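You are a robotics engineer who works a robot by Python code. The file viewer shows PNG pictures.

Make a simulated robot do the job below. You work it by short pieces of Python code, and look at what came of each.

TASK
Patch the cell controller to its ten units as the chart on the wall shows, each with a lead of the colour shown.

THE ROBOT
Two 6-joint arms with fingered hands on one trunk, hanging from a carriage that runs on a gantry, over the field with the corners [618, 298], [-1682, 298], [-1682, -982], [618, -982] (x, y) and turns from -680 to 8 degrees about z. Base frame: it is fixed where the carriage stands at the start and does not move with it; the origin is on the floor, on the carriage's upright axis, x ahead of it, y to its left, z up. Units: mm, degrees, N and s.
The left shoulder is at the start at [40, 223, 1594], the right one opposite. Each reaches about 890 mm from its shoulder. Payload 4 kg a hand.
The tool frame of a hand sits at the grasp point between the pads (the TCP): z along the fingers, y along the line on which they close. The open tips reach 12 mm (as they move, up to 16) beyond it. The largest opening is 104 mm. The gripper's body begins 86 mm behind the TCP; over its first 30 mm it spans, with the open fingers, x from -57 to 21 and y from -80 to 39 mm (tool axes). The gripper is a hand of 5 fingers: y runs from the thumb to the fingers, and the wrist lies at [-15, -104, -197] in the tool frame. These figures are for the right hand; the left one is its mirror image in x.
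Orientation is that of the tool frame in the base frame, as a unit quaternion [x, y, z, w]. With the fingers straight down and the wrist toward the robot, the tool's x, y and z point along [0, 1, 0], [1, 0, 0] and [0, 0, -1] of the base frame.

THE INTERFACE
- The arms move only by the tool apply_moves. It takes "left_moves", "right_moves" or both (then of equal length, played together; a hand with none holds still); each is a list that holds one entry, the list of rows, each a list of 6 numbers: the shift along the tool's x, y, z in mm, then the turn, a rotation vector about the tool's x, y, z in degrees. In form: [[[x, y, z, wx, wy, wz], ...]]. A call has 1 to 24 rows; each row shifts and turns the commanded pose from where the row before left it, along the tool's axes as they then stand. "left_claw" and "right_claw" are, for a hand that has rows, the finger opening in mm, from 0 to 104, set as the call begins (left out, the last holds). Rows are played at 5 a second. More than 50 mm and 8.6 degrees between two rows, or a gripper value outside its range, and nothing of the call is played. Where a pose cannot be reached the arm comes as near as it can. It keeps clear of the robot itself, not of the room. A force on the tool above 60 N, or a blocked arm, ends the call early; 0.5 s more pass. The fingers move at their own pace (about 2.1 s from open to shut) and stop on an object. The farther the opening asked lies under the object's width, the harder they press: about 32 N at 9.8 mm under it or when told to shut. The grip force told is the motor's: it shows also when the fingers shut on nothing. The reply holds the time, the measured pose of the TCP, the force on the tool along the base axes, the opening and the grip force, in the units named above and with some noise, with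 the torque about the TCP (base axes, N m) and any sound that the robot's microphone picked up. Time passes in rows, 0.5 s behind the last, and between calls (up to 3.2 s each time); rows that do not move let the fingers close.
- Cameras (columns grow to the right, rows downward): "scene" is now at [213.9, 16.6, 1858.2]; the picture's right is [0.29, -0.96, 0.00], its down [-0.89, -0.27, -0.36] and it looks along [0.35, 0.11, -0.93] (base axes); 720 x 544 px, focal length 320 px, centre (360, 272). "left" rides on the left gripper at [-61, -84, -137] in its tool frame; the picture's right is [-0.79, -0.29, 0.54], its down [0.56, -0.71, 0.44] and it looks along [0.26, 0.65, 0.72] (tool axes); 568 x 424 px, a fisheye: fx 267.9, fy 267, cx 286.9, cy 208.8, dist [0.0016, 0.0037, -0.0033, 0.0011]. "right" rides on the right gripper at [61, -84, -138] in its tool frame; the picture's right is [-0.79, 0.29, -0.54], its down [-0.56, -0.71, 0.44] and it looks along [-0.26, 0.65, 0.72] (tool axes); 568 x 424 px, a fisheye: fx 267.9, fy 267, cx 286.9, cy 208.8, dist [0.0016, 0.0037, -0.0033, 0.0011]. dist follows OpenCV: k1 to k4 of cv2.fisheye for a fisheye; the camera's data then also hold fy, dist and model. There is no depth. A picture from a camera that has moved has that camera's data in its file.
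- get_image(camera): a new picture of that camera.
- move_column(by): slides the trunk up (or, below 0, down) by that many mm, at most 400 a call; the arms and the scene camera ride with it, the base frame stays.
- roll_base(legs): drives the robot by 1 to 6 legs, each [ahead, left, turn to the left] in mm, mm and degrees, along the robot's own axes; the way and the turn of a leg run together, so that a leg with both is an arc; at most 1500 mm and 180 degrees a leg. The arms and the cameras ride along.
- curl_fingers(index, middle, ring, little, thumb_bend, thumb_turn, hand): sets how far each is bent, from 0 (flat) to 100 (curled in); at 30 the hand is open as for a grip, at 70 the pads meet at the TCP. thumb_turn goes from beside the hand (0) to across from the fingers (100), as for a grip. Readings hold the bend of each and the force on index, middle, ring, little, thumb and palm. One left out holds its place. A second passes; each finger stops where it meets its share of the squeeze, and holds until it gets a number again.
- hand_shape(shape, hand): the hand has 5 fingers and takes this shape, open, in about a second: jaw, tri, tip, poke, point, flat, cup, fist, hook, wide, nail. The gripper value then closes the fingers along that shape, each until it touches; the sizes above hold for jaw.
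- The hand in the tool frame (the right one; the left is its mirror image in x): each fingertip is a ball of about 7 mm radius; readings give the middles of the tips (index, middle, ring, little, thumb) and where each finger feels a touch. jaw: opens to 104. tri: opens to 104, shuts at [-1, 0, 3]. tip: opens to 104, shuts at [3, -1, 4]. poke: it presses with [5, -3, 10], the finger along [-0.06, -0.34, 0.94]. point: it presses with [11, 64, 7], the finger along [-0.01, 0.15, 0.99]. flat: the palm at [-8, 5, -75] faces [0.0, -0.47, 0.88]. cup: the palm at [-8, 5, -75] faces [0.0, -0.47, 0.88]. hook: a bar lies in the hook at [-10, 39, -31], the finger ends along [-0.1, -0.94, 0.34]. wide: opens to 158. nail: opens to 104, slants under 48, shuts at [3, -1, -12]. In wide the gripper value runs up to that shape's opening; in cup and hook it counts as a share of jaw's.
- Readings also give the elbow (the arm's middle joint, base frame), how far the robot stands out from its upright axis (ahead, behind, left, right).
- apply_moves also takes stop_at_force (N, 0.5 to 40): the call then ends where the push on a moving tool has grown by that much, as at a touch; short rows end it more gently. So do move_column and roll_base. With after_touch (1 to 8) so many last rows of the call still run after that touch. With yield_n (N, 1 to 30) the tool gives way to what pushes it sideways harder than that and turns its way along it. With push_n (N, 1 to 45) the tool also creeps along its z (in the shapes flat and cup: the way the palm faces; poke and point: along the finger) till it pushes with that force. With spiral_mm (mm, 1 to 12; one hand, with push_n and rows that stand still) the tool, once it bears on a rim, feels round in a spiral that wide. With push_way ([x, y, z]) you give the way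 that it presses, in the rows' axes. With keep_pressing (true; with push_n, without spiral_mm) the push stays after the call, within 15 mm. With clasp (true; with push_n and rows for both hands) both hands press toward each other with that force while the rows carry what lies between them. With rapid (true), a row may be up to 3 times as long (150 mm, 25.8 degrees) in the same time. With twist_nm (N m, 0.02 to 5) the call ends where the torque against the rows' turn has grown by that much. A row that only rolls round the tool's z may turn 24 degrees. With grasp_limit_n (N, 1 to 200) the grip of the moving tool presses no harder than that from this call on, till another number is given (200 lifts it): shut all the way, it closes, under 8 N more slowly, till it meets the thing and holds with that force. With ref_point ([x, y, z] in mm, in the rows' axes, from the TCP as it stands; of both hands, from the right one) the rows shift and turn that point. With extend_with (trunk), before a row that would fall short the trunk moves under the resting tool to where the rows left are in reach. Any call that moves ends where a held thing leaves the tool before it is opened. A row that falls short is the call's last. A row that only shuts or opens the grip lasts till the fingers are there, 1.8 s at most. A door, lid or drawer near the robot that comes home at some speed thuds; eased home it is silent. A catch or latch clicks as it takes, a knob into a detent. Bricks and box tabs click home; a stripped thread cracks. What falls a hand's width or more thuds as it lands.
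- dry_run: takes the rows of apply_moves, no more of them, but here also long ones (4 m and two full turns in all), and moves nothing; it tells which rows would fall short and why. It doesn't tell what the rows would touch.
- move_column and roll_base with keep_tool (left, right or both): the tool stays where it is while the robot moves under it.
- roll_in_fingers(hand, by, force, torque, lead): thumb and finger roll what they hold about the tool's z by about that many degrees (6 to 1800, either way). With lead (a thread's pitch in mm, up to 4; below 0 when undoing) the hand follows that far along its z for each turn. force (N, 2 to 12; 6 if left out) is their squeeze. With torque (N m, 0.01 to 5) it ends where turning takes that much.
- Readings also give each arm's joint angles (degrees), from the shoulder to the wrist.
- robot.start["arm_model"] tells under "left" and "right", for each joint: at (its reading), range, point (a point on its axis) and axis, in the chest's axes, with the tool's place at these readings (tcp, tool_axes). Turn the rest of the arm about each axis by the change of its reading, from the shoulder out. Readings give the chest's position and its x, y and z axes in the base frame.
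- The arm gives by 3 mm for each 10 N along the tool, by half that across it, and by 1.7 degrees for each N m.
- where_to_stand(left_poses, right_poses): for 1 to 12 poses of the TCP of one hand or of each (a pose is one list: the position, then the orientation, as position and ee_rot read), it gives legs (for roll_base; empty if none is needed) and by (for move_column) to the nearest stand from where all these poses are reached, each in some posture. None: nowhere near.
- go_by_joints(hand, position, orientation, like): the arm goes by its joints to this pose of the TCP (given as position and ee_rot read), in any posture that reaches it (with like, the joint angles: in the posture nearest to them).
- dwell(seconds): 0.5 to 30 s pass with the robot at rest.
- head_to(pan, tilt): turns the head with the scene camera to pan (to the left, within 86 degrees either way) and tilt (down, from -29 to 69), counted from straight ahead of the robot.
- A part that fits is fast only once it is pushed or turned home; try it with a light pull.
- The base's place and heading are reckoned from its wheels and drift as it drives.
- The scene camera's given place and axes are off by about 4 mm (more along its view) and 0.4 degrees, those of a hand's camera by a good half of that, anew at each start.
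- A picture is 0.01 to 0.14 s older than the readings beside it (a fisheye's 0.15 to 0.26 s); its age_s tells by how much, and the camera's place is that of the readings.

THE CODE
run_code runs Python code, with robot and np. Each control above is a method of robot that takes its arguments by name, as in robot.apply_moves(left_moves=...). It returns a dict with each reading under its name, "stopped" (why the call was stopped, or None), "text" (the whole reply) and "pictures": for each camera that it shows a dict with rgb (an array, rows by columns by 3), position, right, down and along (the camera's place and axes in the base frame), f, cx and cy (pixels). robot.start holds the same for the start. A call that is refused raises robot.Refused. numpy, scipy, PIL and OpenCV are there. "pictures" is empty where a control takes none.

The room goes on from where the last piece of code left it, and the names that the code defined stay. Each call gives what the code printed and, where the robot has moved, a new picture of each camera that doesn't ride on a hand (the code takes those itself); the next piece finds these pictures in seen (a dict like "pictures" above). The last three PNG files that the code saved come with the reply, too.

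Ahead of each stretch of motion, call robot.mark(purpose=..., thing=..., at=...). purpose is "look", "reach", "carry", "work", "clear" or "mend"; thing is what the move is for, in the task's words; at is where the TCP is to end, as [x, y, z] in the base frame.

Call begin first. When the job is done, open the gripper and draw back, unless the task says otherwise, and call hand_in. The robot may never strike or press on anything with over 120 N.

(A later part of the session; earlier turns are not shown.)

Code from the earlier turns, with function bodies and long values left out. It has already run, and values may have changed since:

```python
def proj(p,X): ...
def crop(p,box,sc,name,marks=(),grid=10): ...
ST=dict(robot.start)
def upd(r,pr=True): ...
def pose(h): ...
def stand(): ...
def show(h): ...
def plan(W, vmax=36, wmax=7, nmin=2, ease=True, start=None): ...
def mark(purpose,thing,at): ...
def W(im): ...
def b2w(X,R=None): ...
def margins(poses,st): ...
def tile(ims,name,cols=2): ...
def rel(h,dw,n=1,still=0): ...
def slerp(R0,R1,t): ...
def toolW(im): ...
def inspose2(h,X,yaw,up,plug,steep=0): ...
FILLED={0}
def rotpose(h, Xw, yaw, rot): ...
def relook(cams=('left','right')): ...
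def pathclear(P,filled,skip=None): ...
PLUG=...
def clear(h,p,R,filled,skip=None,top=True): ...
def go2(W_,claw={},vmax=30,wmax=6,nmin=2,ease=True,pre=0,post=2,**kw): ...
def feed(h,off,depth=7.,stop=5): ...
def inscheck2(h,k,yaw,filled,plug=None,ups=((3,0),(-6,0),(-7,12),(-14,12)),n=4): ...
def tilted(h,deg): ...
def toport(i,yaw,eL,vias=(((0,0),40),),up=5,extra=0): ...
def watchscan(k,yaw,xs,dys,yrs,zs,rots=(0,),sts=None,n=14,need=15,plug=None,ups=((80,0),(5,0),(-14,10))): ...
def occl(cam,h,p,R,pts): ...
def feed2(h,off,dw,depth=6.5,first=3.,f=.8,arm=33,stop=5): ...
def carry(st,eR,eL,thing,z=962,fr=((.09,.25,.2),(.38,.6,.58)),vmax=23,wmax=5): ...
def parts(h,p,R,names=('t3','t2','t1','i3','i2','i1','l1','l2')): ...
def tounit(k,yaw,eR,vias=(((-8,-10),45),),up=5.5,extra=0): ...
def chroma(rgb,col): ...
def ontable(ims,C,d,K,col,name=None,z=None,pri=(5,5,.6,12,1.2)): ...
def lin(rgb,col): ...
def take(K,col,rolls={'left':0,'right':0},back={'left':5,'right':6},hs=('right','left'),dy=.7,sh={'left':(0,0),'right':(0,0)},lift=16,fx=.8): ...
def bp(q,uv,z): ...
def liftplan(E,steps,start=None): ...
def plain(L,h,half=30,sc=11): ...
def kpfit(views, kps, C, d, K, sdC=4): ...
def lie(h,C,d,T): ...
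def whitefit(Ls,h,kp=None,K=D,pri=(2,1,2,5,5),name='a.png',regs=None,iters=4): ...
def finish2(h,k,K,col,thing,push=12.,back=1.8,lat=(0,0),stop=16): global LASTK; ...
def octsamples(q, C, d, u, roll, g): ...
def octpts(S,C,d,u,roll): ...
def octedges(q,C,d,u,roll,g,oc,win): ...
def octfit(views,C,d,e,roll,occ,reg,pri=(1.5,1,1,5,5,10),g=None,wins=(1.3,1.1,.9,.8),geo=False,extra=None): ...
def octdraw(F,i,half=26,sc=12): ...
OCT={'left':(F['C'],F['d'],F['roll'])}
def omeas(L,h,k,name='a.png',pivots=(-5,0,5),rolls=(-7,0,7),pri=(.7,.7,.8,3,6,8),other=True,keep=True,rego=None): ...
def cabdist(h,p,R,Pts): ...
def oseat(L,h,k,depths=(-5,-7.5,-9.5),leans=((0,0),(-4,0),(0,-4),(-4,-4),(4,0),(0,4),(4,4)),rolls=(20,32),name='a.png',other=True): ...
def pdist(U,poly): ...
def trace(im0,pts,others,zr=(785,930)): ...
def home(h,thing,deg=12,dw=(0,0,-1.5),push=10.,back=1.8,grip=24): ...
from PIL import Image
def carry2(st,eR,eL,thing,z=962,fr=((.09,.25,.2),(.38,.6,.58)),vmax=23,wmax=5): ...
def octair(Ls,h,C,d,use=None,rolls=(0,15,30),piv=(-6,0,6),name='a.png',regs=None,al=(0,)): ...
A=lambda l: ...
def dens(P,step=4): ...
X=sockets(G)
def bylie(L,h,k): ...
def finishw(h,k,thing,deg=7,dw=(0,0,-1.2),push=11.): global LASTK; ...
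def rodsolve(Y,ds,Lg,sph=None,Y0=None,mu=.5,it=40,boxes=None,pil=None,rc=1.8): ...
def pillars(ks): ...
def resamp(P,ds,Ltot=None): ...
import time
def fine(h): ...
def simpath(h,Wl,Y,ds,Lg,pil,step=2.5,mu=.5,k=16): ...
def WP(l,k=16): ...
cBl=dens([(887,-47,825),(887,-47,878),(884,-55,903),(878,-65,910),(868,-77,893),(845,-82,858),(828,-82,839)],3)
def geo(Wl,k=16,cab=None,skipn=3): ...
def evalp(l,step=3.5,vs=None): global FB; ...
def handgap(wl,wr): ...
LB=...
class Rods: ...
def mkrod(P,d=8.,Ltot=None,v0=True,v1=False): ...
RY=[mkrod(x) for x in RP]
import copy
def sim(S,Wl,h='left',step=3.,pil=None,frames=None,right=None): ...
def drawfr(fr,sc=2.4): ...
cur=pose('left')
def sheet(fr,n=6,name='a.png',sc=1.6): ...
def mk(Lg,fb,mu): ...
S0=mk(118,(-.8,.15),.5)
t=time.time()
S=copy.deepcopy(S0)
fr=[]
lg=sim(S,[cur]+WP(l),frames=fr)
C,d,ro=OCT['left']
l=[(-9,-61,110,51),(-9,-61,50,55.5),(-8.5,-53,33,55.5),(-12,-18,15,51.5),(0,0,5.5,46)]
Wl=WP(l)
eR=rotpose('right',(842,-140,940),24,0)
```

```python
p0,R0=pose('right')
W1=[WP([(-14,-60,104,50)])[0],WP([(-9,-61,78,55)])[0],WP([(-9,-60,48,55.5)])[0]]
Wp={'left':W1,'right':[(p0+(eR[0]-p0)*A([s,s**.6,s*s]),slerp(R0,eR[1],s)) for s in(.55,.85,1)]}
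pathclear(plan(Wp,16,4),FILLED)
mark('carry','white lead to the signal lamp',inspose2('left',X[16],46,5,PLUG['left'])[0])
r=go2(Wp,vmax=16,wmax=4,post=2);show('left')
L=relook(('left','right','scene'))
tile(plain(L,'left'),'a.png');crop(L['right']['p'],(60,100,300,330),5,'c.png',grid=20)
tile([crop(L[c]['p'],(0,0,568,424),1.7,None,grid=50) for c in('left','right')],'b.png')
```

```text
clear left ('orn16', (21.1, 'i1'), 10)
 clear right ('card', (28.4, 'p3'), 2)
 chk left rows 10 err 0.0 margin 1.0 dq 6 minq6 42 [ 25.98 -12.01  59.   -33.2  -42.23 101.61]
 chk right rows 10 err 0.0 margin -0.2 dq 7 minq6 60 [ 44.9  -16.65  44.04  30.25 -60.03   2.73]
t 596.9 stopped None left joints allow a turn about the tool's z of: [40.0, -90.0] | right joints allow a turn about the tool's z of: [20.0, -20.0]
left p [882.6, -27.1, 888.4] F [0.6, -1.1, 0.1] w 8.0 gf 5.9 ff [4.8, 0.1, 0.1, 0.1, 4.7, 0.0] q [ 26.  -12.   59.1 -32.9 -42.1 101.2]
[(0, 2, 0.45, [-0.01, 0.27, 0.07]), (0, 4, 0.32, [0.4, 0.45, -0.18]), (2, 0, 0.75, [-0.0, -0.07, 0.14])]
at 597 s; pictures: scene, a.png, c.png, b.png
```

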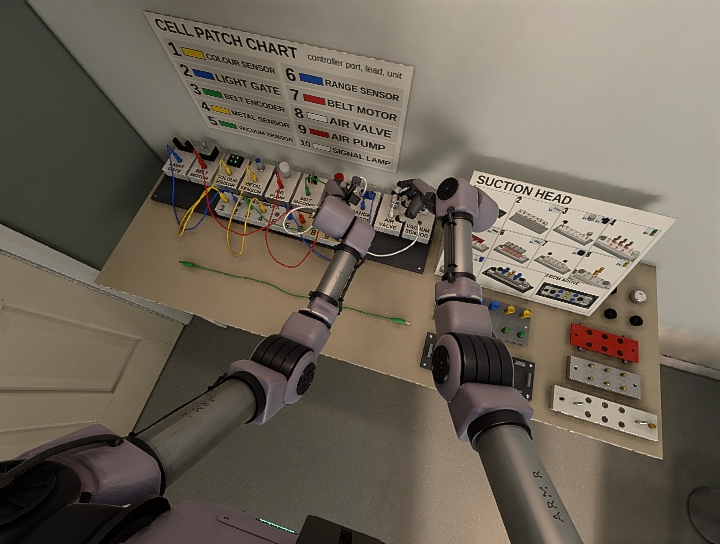

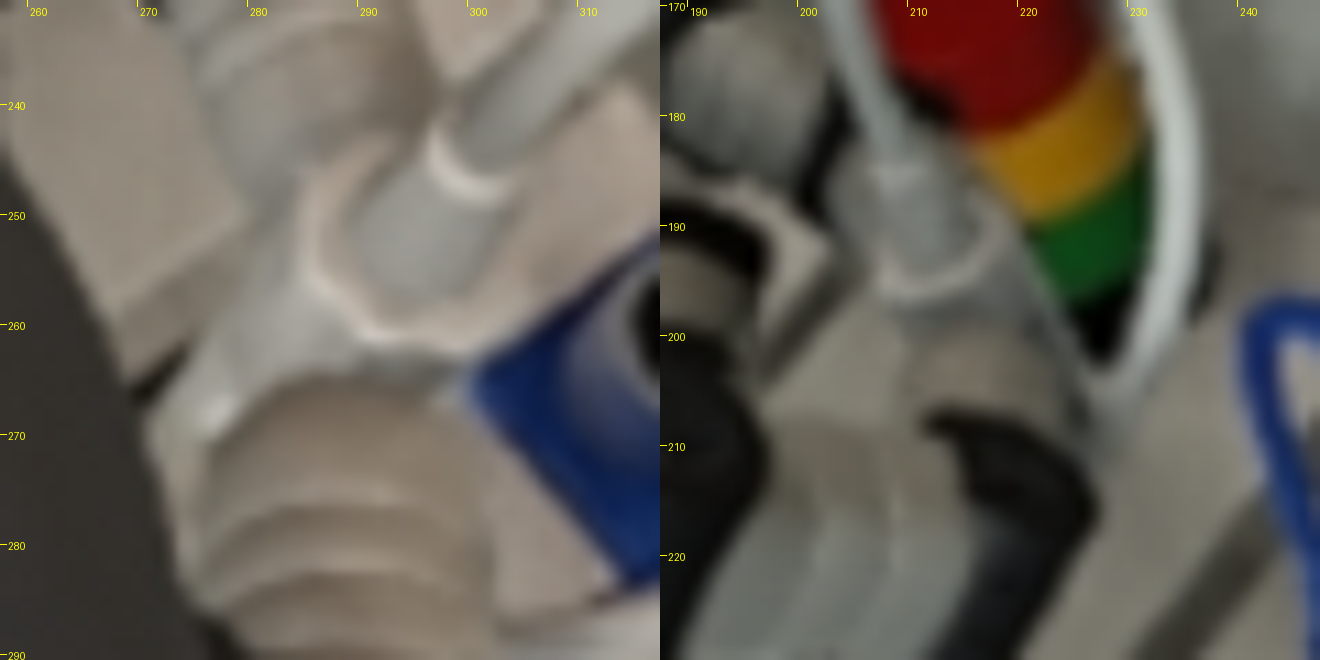

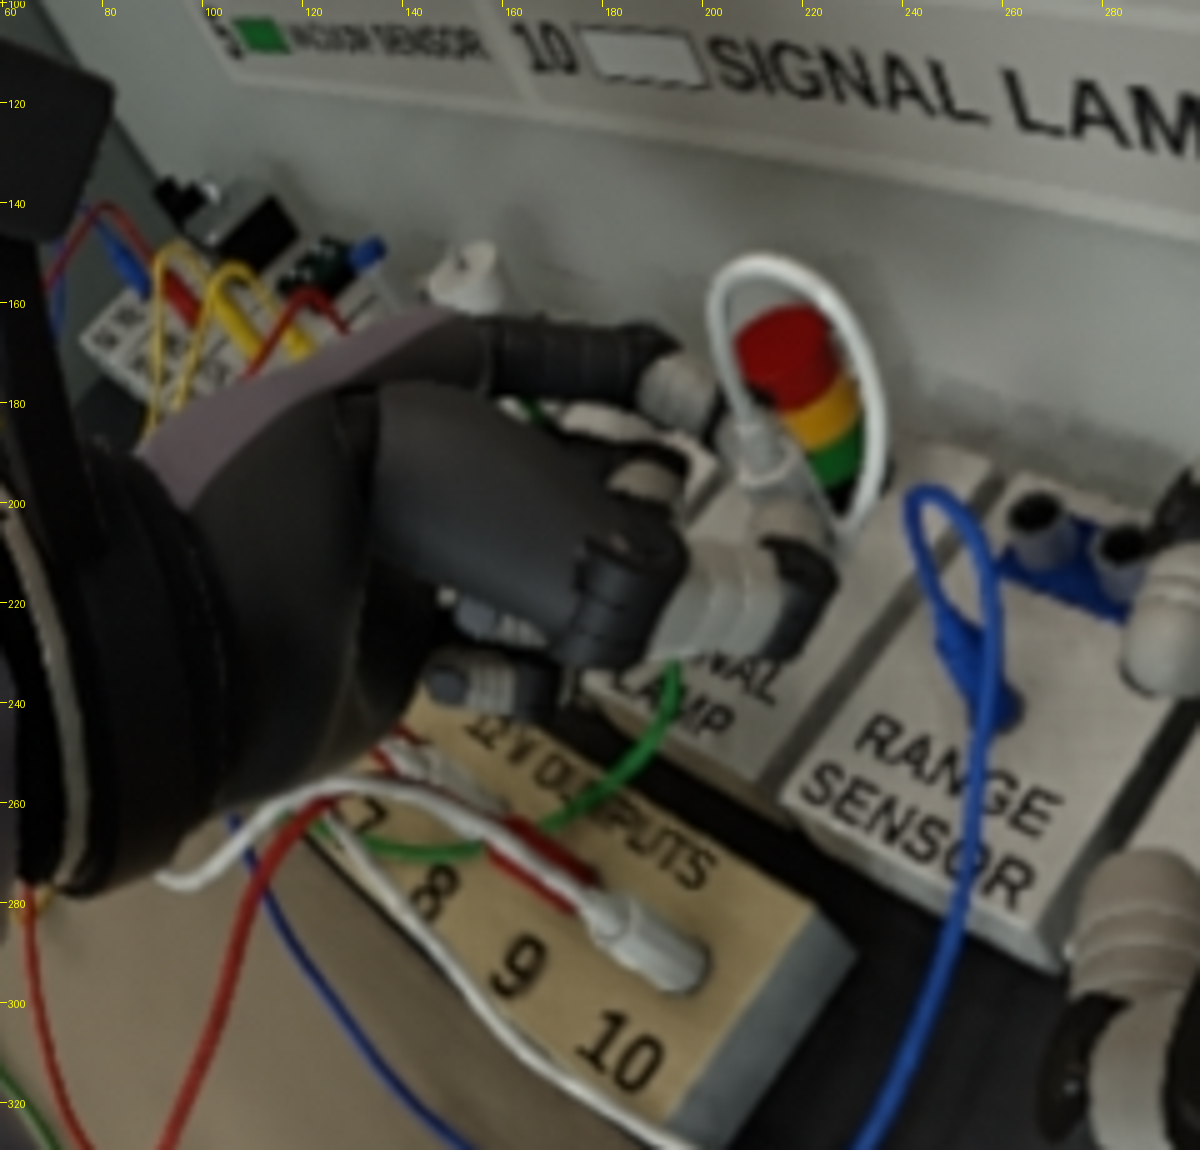

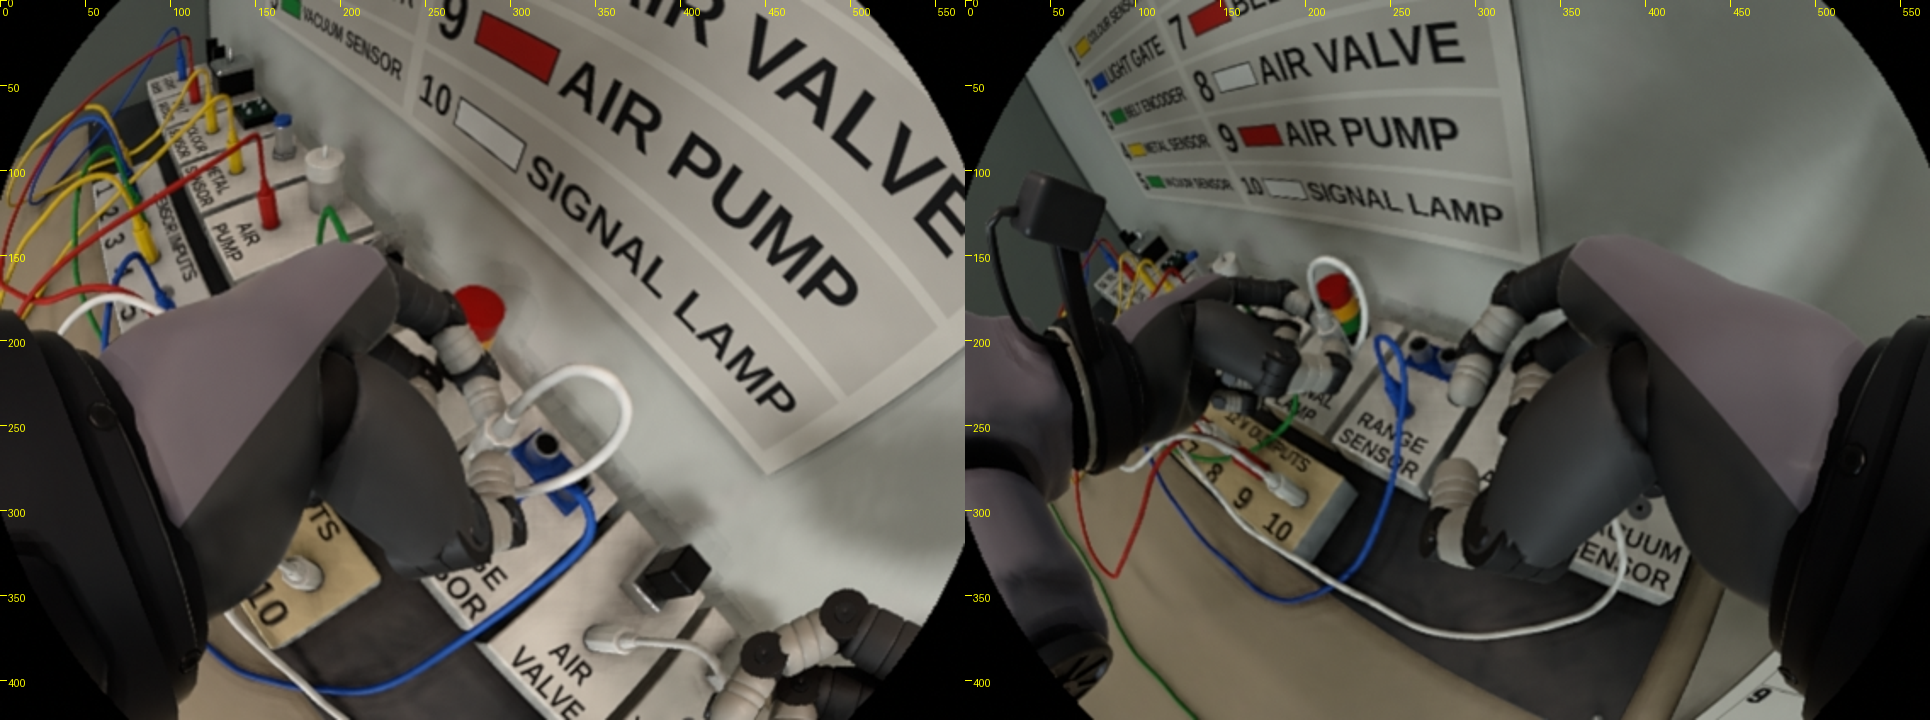

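```python
W2=WP([(-8.5,-52,33,55.5),(-12,-28,19,53),(-10,-12,13,50)])
pathclear(plan({'left':W2},10,4),FILLED)
r=go2({'left':W2},vmax=11,wmax=3,post=2);show('left')
L=relook(('left','right','scene'))
tile(plain(L,'left'),'a.png');crop(L['right']['p'],(100,130,280,310),6,'c.png',grid=20)
tile([crop(L[c]['p'],(0,0,568,424),1.7,None,grid=50) for c in('left','right')],'b.png');print([proj(W(L[c]),X[16]) for c in('left','right')])
```

```text
clear left ('plug7', (10.4, 'l3'), 9)
 chk left rows 8 err 0.0 margin 2.4 dq 3 minq6 35 [ 26.41  -5.02  54.83 -19.28 -35.44  90.53]
t 599.3 stopped None left joints allow a turn about the tool's z of: [30.0, -70.0]
left p [879.7, 21.8, 851.8] F [-1.3, -1.0, 1.2] w 6.8 gf 12.3 ff [10.5, 0.1, 0.0, 0.0, 10.5, 0.0] q [ 26.3  -5.2  54.8 -20.2 -35.8  91.6]
[(0, 12, 0.22, [0.1, 0.18, 0.06]), (0, 6, 0.38, [0.49, 0.06, 0.06]), (2, 0, 0.16, [0.01, -0.07, 0.03])]
[array([273.72, 259.66]), array([209.21, 219.25])]
at 599 s; pictures: scene, a.png, c.png, b.png
```

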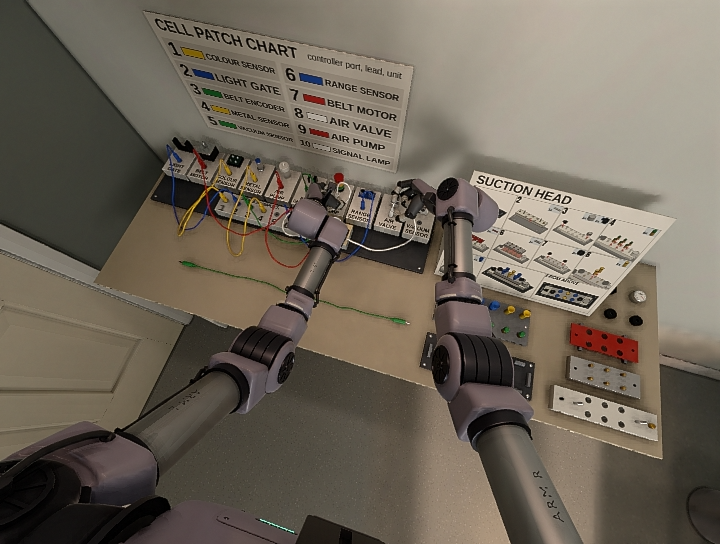

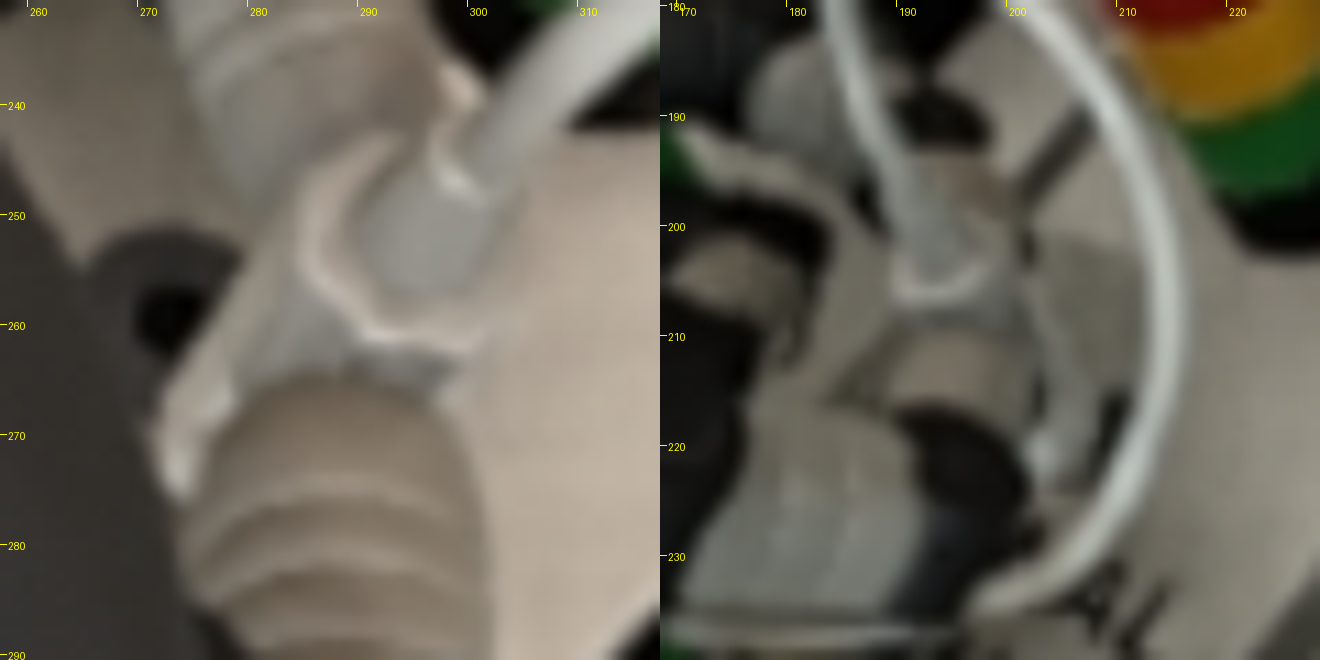

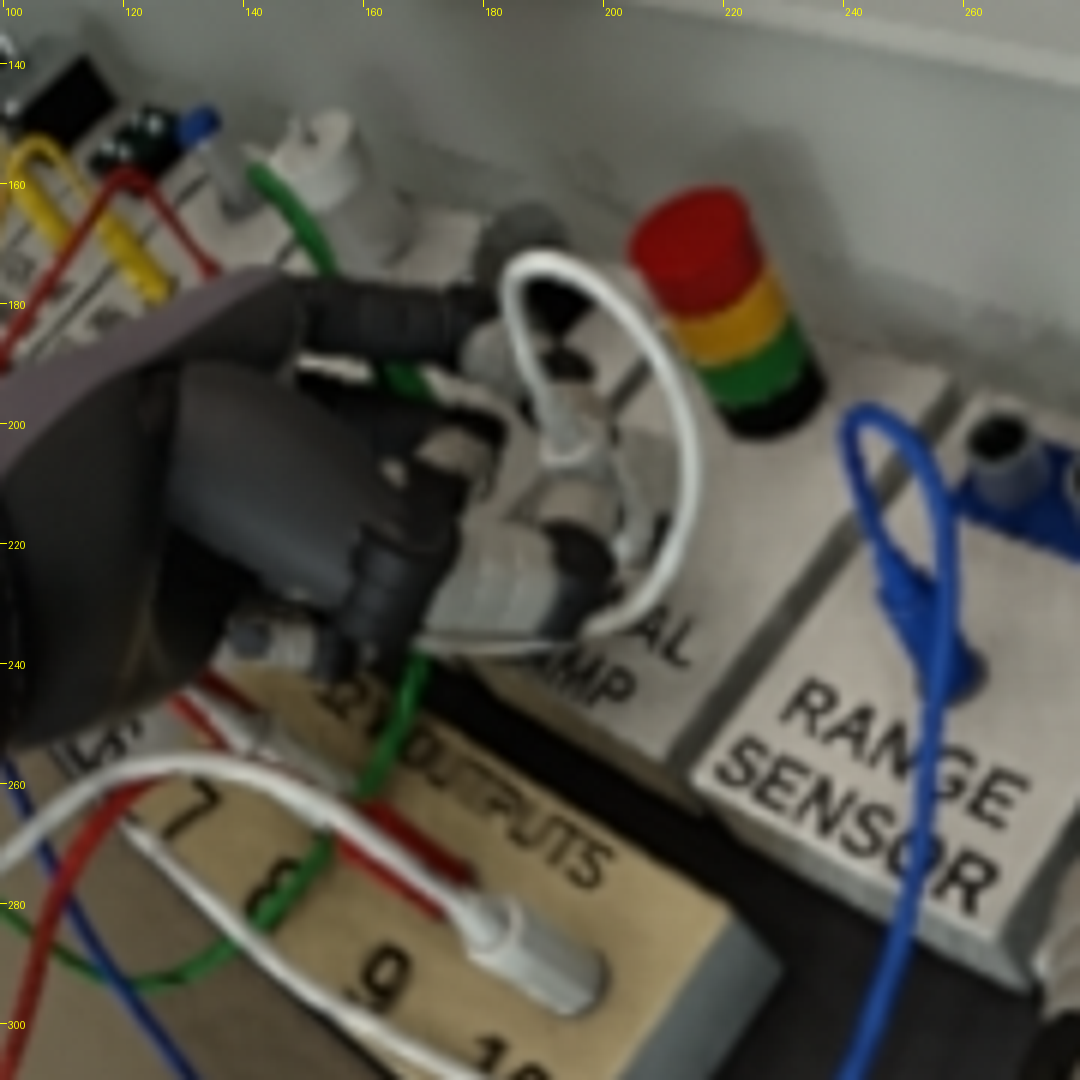

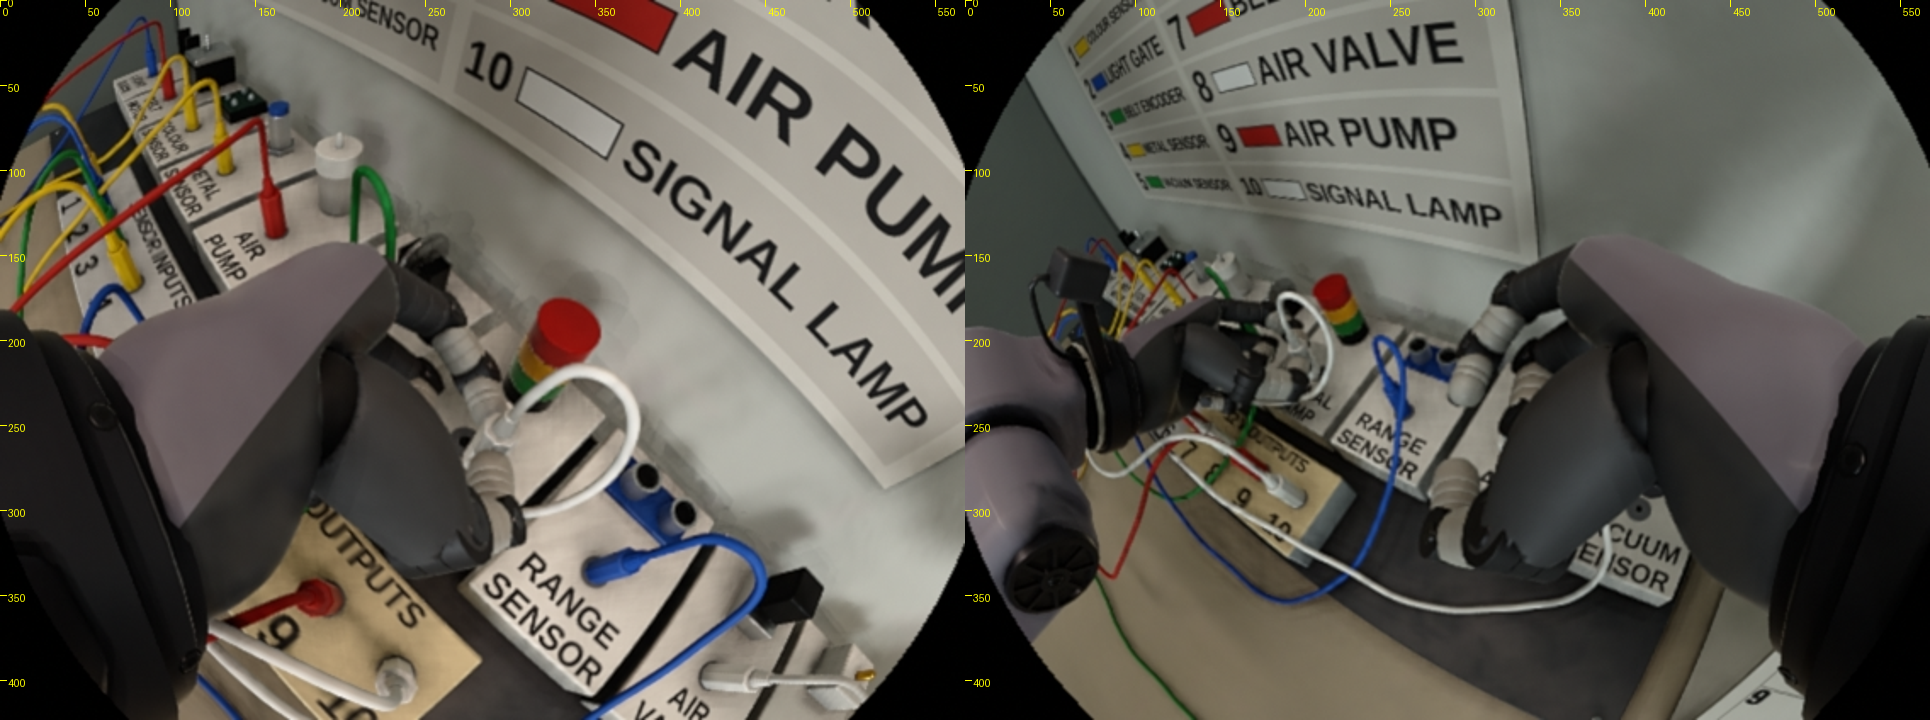

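```python
print(ST['left_fingertips'][0],ST['left_fingertips'][4],ST['left_touch'],OCT['left'])
o0=OCT['left'];off,dw=omeas(L,'left',16,pivots=(-9,-5,0,5),rolls=(-10,0,10),pri=(1.2,1.,1.,4,6,10),keep=False)
crop(L['left']['p'],(255,230,315,295),16,'c.png',grid=10)
```

```text
[-7.1, 9.5, -12.2] [1.1, -13.0, -12.8] [[-4.4, 4.6, -8.3], None, None, None, [-1.0, -7.0, -11.0]] (array([-0.53, -0.4 , -6.8 ]), array([0.71, 0.21, 0.68]), np.float64(0.2624854220757499))
left tip-socket [-11.46 -12.16  12.13] sd [0.38 0.32 0.46] lean [-3.67  1.8 ] | along 7.2 below 2.3 eoff 0.7 tilt n -6.2 e 4.5 roll 14 score 74
   by the last lie [-10.09 -13.03  13.44] | runners-up [(76, [-10.9, -12.1, 12.7]), (75, [-11.6, -12.2, 12.5]), (72, [-11.6, -12.9, 12.7]), (71, [-11.5, -12.2, 12.3])]
at 599 s; pictures: a.png, c.png
```

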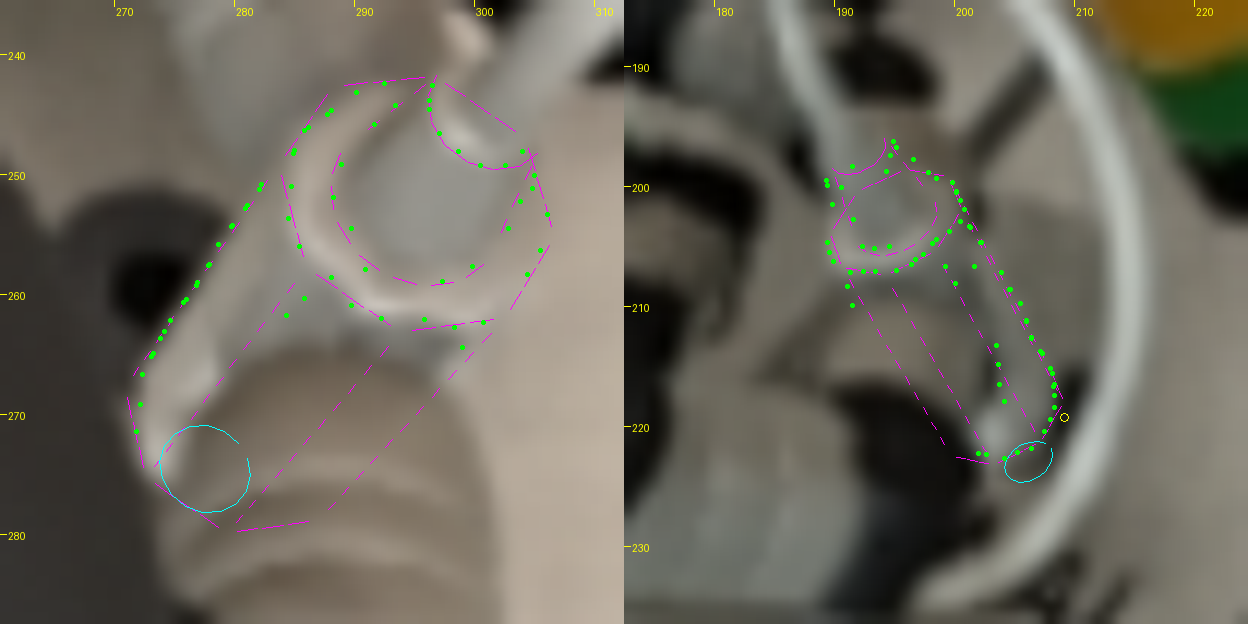

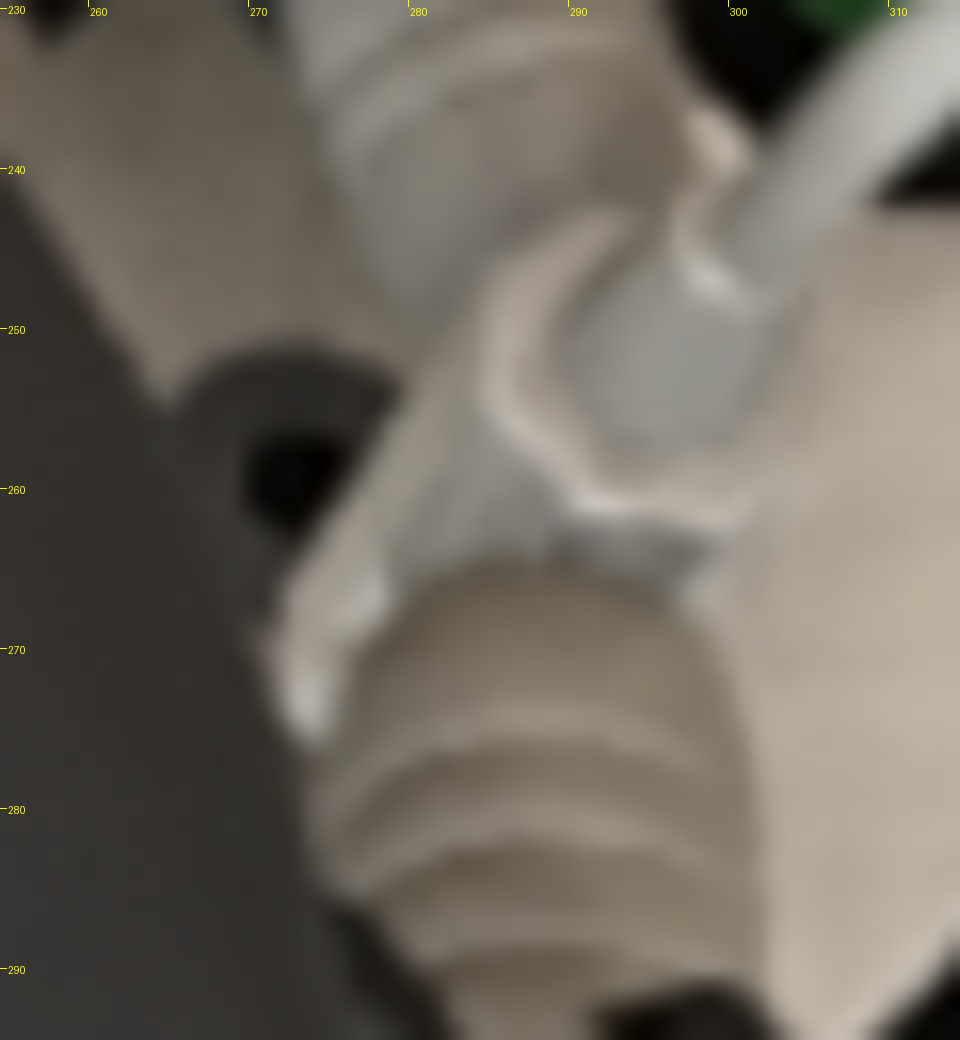

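```python
off,dw=omeas(L,'left',16,pivots=(-3,0),rolls=(0,),pri=(1.2,1.,1.,4,6,10),keep=True,name=None)
pl=tilted('left',1)
print(inscheck2('left',16,47,FILLED,pl,((3,0),(-4,0),(-9.5,7))))
eL=inspose2('left',X[16],47,3.5,pl);print(np.degrees((eL[1]@PLUG['left'][1])[:2]))
pw,Rw=toolW(L['left']);pn,Rn=b2w(*pose('left'));corr_=pw-pn;print('pose error',corr_)
eL=(eL[0]-corr_,eL[1])
mark('work','white plug into the signal lamp',eL[0]+[0,0,-13])
r=go2({'left':[eL]},vmax=6,wmax=2,post=3);show('left')
L=relook();off,dw=omeas(L,'left',16,pivots=(-3,0,3),rolls=(-6,0,6))
```

```text
left tip-socket [-11.81 -12.89  12.45] sd [0.38 0.36 0.45] lean [-3.8   0.93] | along 6.8 below 2.3 eoff 0.4 tilt n -5.7 e 3.8 roll 27 score 65
   by the last lie [-10.09 -13.03  13.44] | runners-up [(65, [-11.5, -12.6, 12.4]), (64, [-11.5, -12.5, 12.3])]
[('units', (2.4, 'l1')), ('plug6', (5.9, 'p3')), ('orn16', (11.1, 'i2')), ('ctrl', (13.0, 'l2'))]
[-0.73  0.68]
pose error [ 0.17 -0.97  1.3 ]
 chk left rows 6 err 0.0 margin 9.1 dq 2 minq6 28 [ 28.38  -2.65  49.16 -13.9  -28.18  86.1 ]
t 601.3 stopped None left joints allow a turn about the tool's z of: [20.0, -60.0]
left p [888.8, 32.3, 844.1] F [0.7, -0.7, 0.3] w 6.5 gf 12.0 ff [11.0, 0.0, 0.1, 0.0, 11.1, 0.0] q [ 27.9  -2.9  50.  -14.  -28.8  86.1]
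[(0, 12, 0.26, [0.16, 0.31, 0.17]), (0, 7, 0.41, [0.43, 0.05, 0.04])]
left tip-socket [-1.37 -1.8   2.74] sd [0.39 0.3  0.39] lean [-0.47  1.17] | along 7.6 below 2.1 eoff 1.0 tilt n -5.9 e 4.5 roll 35 score 73
   by the last lie [-1.51 -2.14  3.63] | runners-up [(75, [-1.3, -1.8, 2.9]), (75, [-1.3, -1.8, 3.0]), (75, [-1.2, -1.8, 2.9]), (74, [-1.3, -1.8, 3.0])]
at 601 s; pictures: scene, a.png
```

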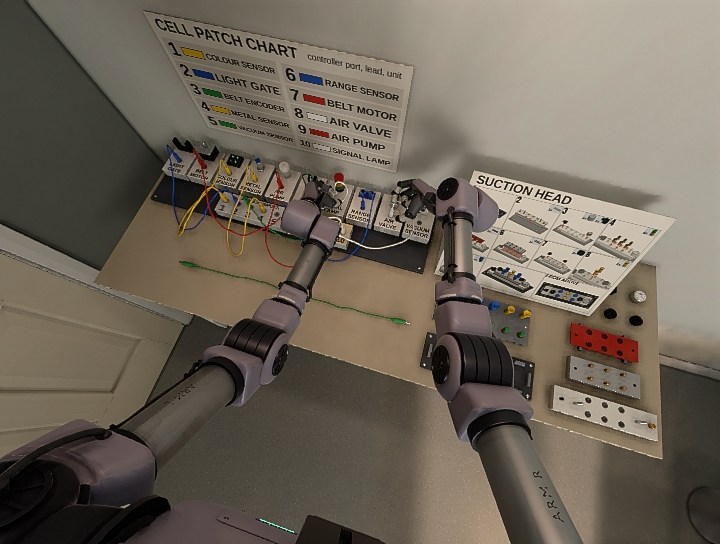

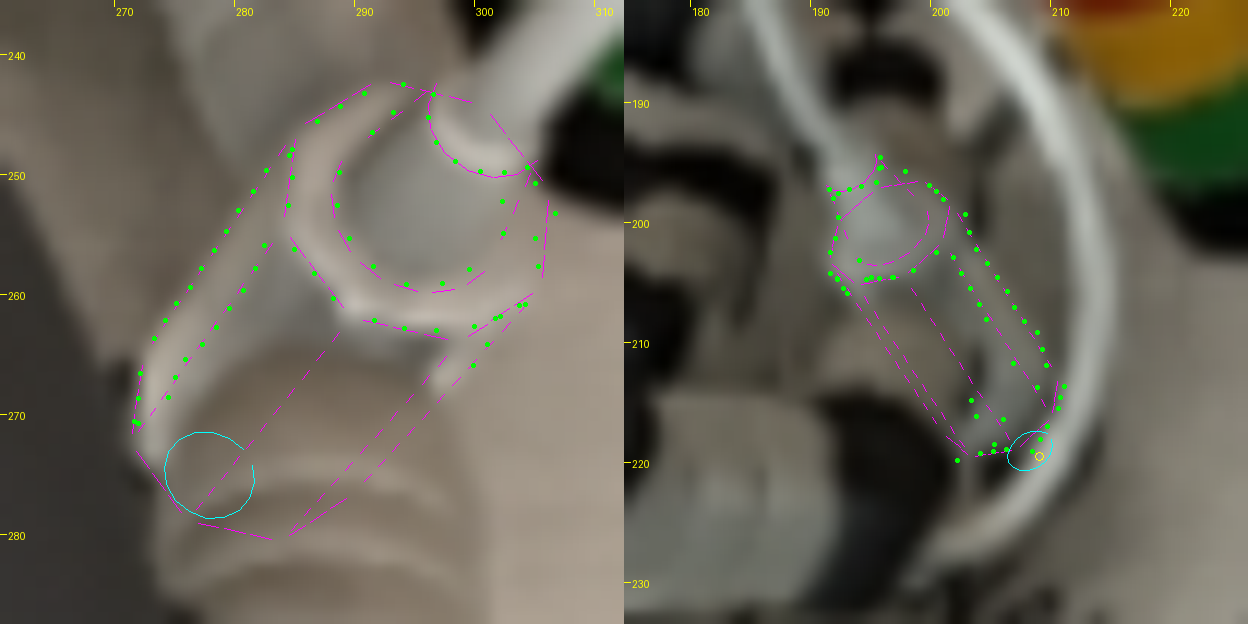

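```python
L=relook();off2,dw=omeas(L,'left',16,pivots=(0,),rolls=(0,),name=None)
offm=(off+2*off2)/3;print(offm)
if np.abs(off2-off).max()<1.2:
    r=upd(robot.apply_moves(left_moves=[rel('left',(-offm[0],-offm[1],-.6),2,2)]));show('left')
    L=relook();off,dw=omeas(L,'left',16,pivots=(-2,0,2),rolls=(0,))
```

```text
[(0, 12, 0.25, [0.07, 0.27, 0.17]), (0, 7, 0.41, [0.37, 0.06, 0.07])]
left tip-socket [-1.19 -1.72  2.68] sd [0.38 0.3  0.39] lean [-0.26  1.26] | along 7.7 below 2.1 eoff 1.0 tilt n -5.8 e 4.7 roll 34 score 73
   by the last lie [-1.11 -1.76  2.85] | runners-up [(73, [-1.1, -1.7, 2.7])]
[-1.25 -1.75  2.7 ]
t 602.2 stopped None left joints allow a turn about the tool's z of: [20.0, -60.0]
left p [889.2, 35.3, 842.8] F [0.4, -0.5, 0.4] w 6.5 gf 11.8 ff [11.1, 0.1, 0.0, 0.0, 11.0, 0.0] q [ 28.2  -2.7  49.6 -13.5 -28.5  85.8]
[(0, 11, 0.39, [-0.4, -0.48, 0.97]), (0, 7, 0.38, [0.36, 0.09, 0.0])]
left tip-socket [-0.47 -0.07  2.93] sd [0.37 0.31 0.37] lean [-0.48  0.91] | along 7.5 below 2.0 eoff 0.9 tilt n -5.8 e 4.3 roll 34 score 82
   by the last lie [0.03 0.09 2.8 ] | runners-up [(82, [-0.4, -0.1, 2.9]), (82, [-0.4, -0.0, 2.9]), (82, [-0.4, -0.0, 2.9])]
at 602 s; pictures: scene, a.png
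```

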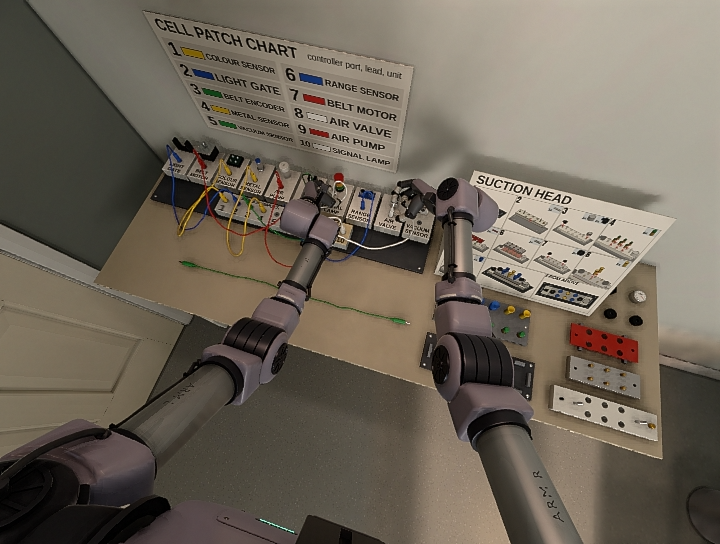

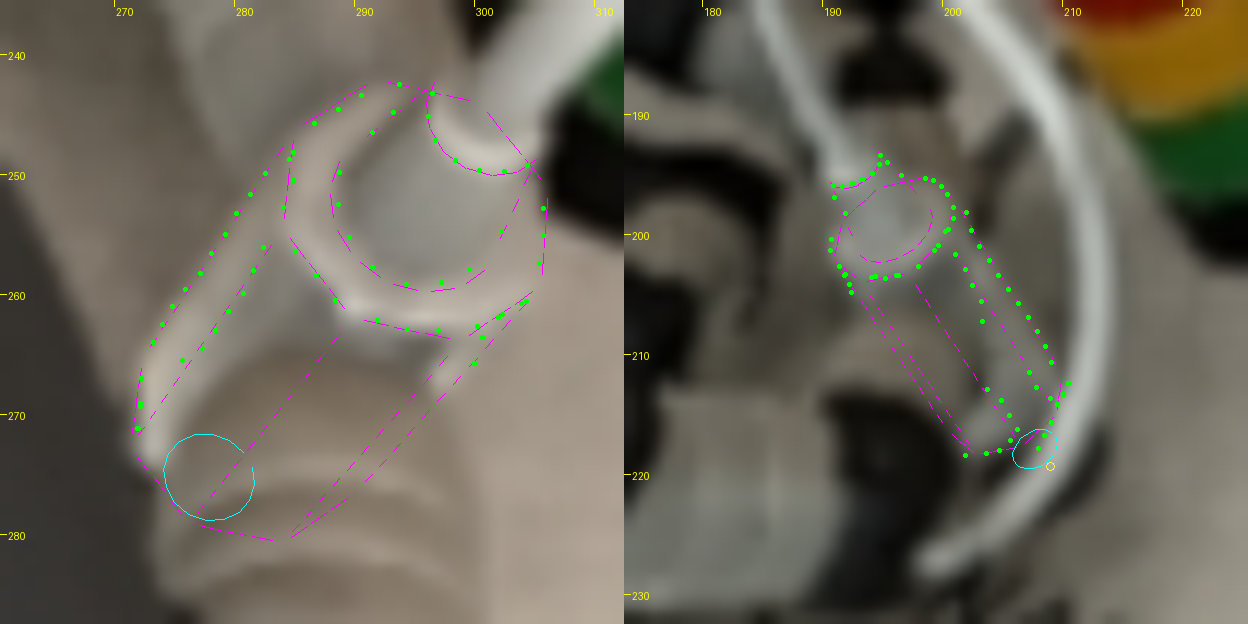

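```python
feed('left',np.array([-.3,0,2.9]),5.5)
L=relook();off,dw=omeas(L,'left',16,pivots=(-4,0,3),rolls=(0,),pri=(1.5,1,1,4,6,8))
```

```text
t 604.3 stopped stopped in row 7 (left hand): the force on the tool changed by as much as was asked; the commanded pose now lies on the row's line, as far along as the tool got left joints allow a turn about the tool's z of: [20.0, -60.0] | stopped in row 7 (left hand): the force on the tool changed by as much as was asked; the commanded pose now lies on the row's line, as far along as the tool got
left p [890.1, 34.5, 837.5] F [-1.0, -2.5, 2.2] w 6.6 gf 11.7 ff [10.6, 0.0, 0.0, 0.0, 12.2, 0.1] q [ 29.1  -2.6  47.2 -14.1 -27.5  86.4]
went 5.3 of 8.4
[(0, 11, 0.42, [-0.39, -0.26, 0.97]), (0, 8, 0.3, [-0.02, -0.26, 0.1])]
left tip-socket [-0.3  -0.24 -2.35] sd [0.42 0.35 0.41] lean [-3.96 -1.2 ] | along 7.5 below 2.0 eoff 1.3 tilt n -6.4 e 0.5 roll 31 score 74
   by the last lie [ 1.31  0.82 -2.22] | runners-up [(75, [-0.2, -0.2, -2.4]), (74, [-0.4, -0.3, -2.3]), (73, [0.1, -0.2, -2.4])]
at 604 s; pictures: scene, a.png
```

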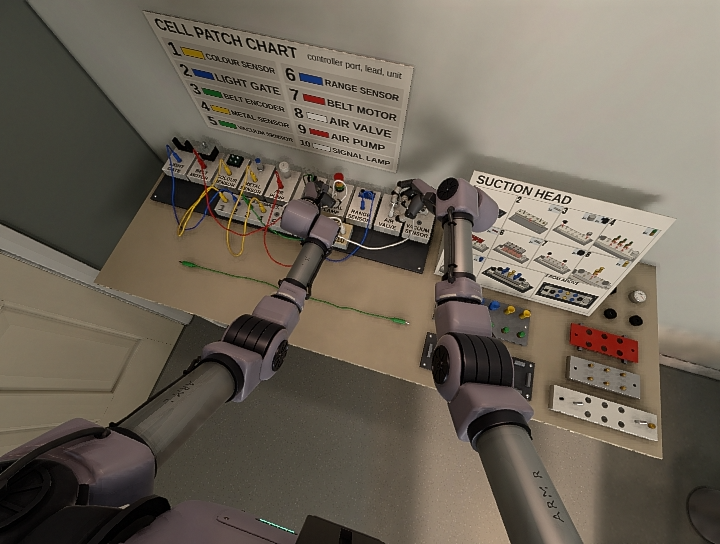

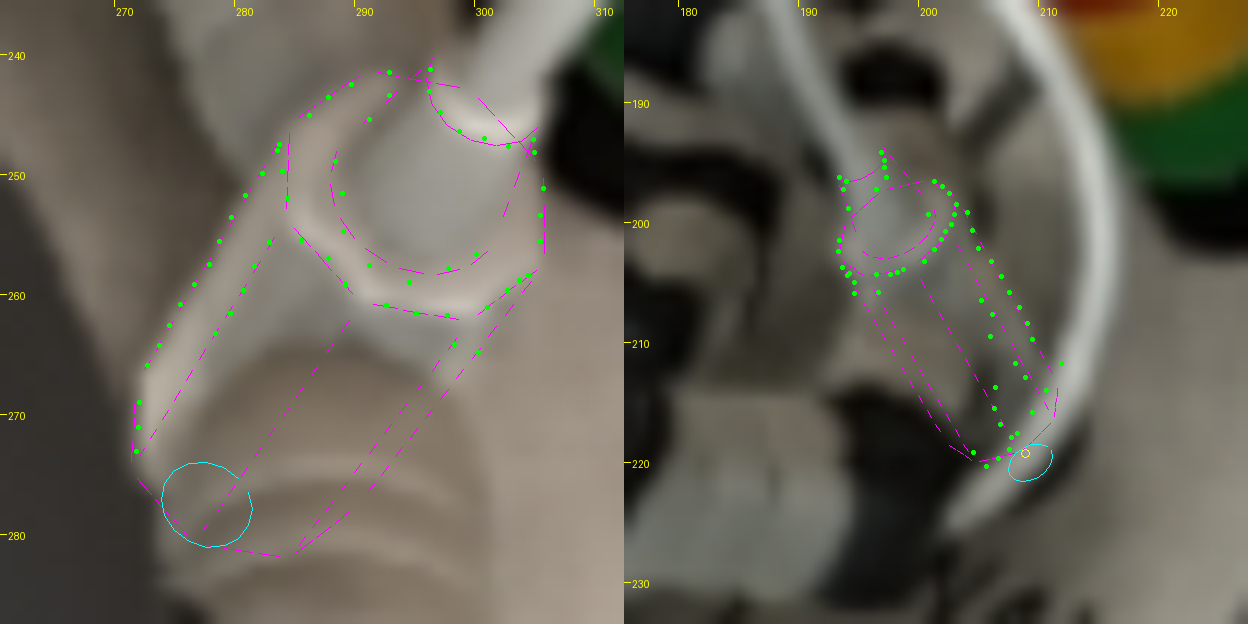

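```python
L=relook(('left','right','scene'))
crop(L['left']['p'],(250,200,400,340),7,'a.png',grid=10);crop(L['right']['p'],(150,160,240,260),10,'b.png',grid=10);crop(L['scene']['p'],(300,165,380,235),12,'c.png',grid=10)
```

```text
[(0, 11, 0.41, [-0.37, -0.2, 0.9]), (0, 8, 0.32, [-0.01, -0.22, 0.06]), (2, 0, 0.21, [-0.01, -0.05, 0.04])]
at 604 s; pictures: a.png, b.png, c.png
```

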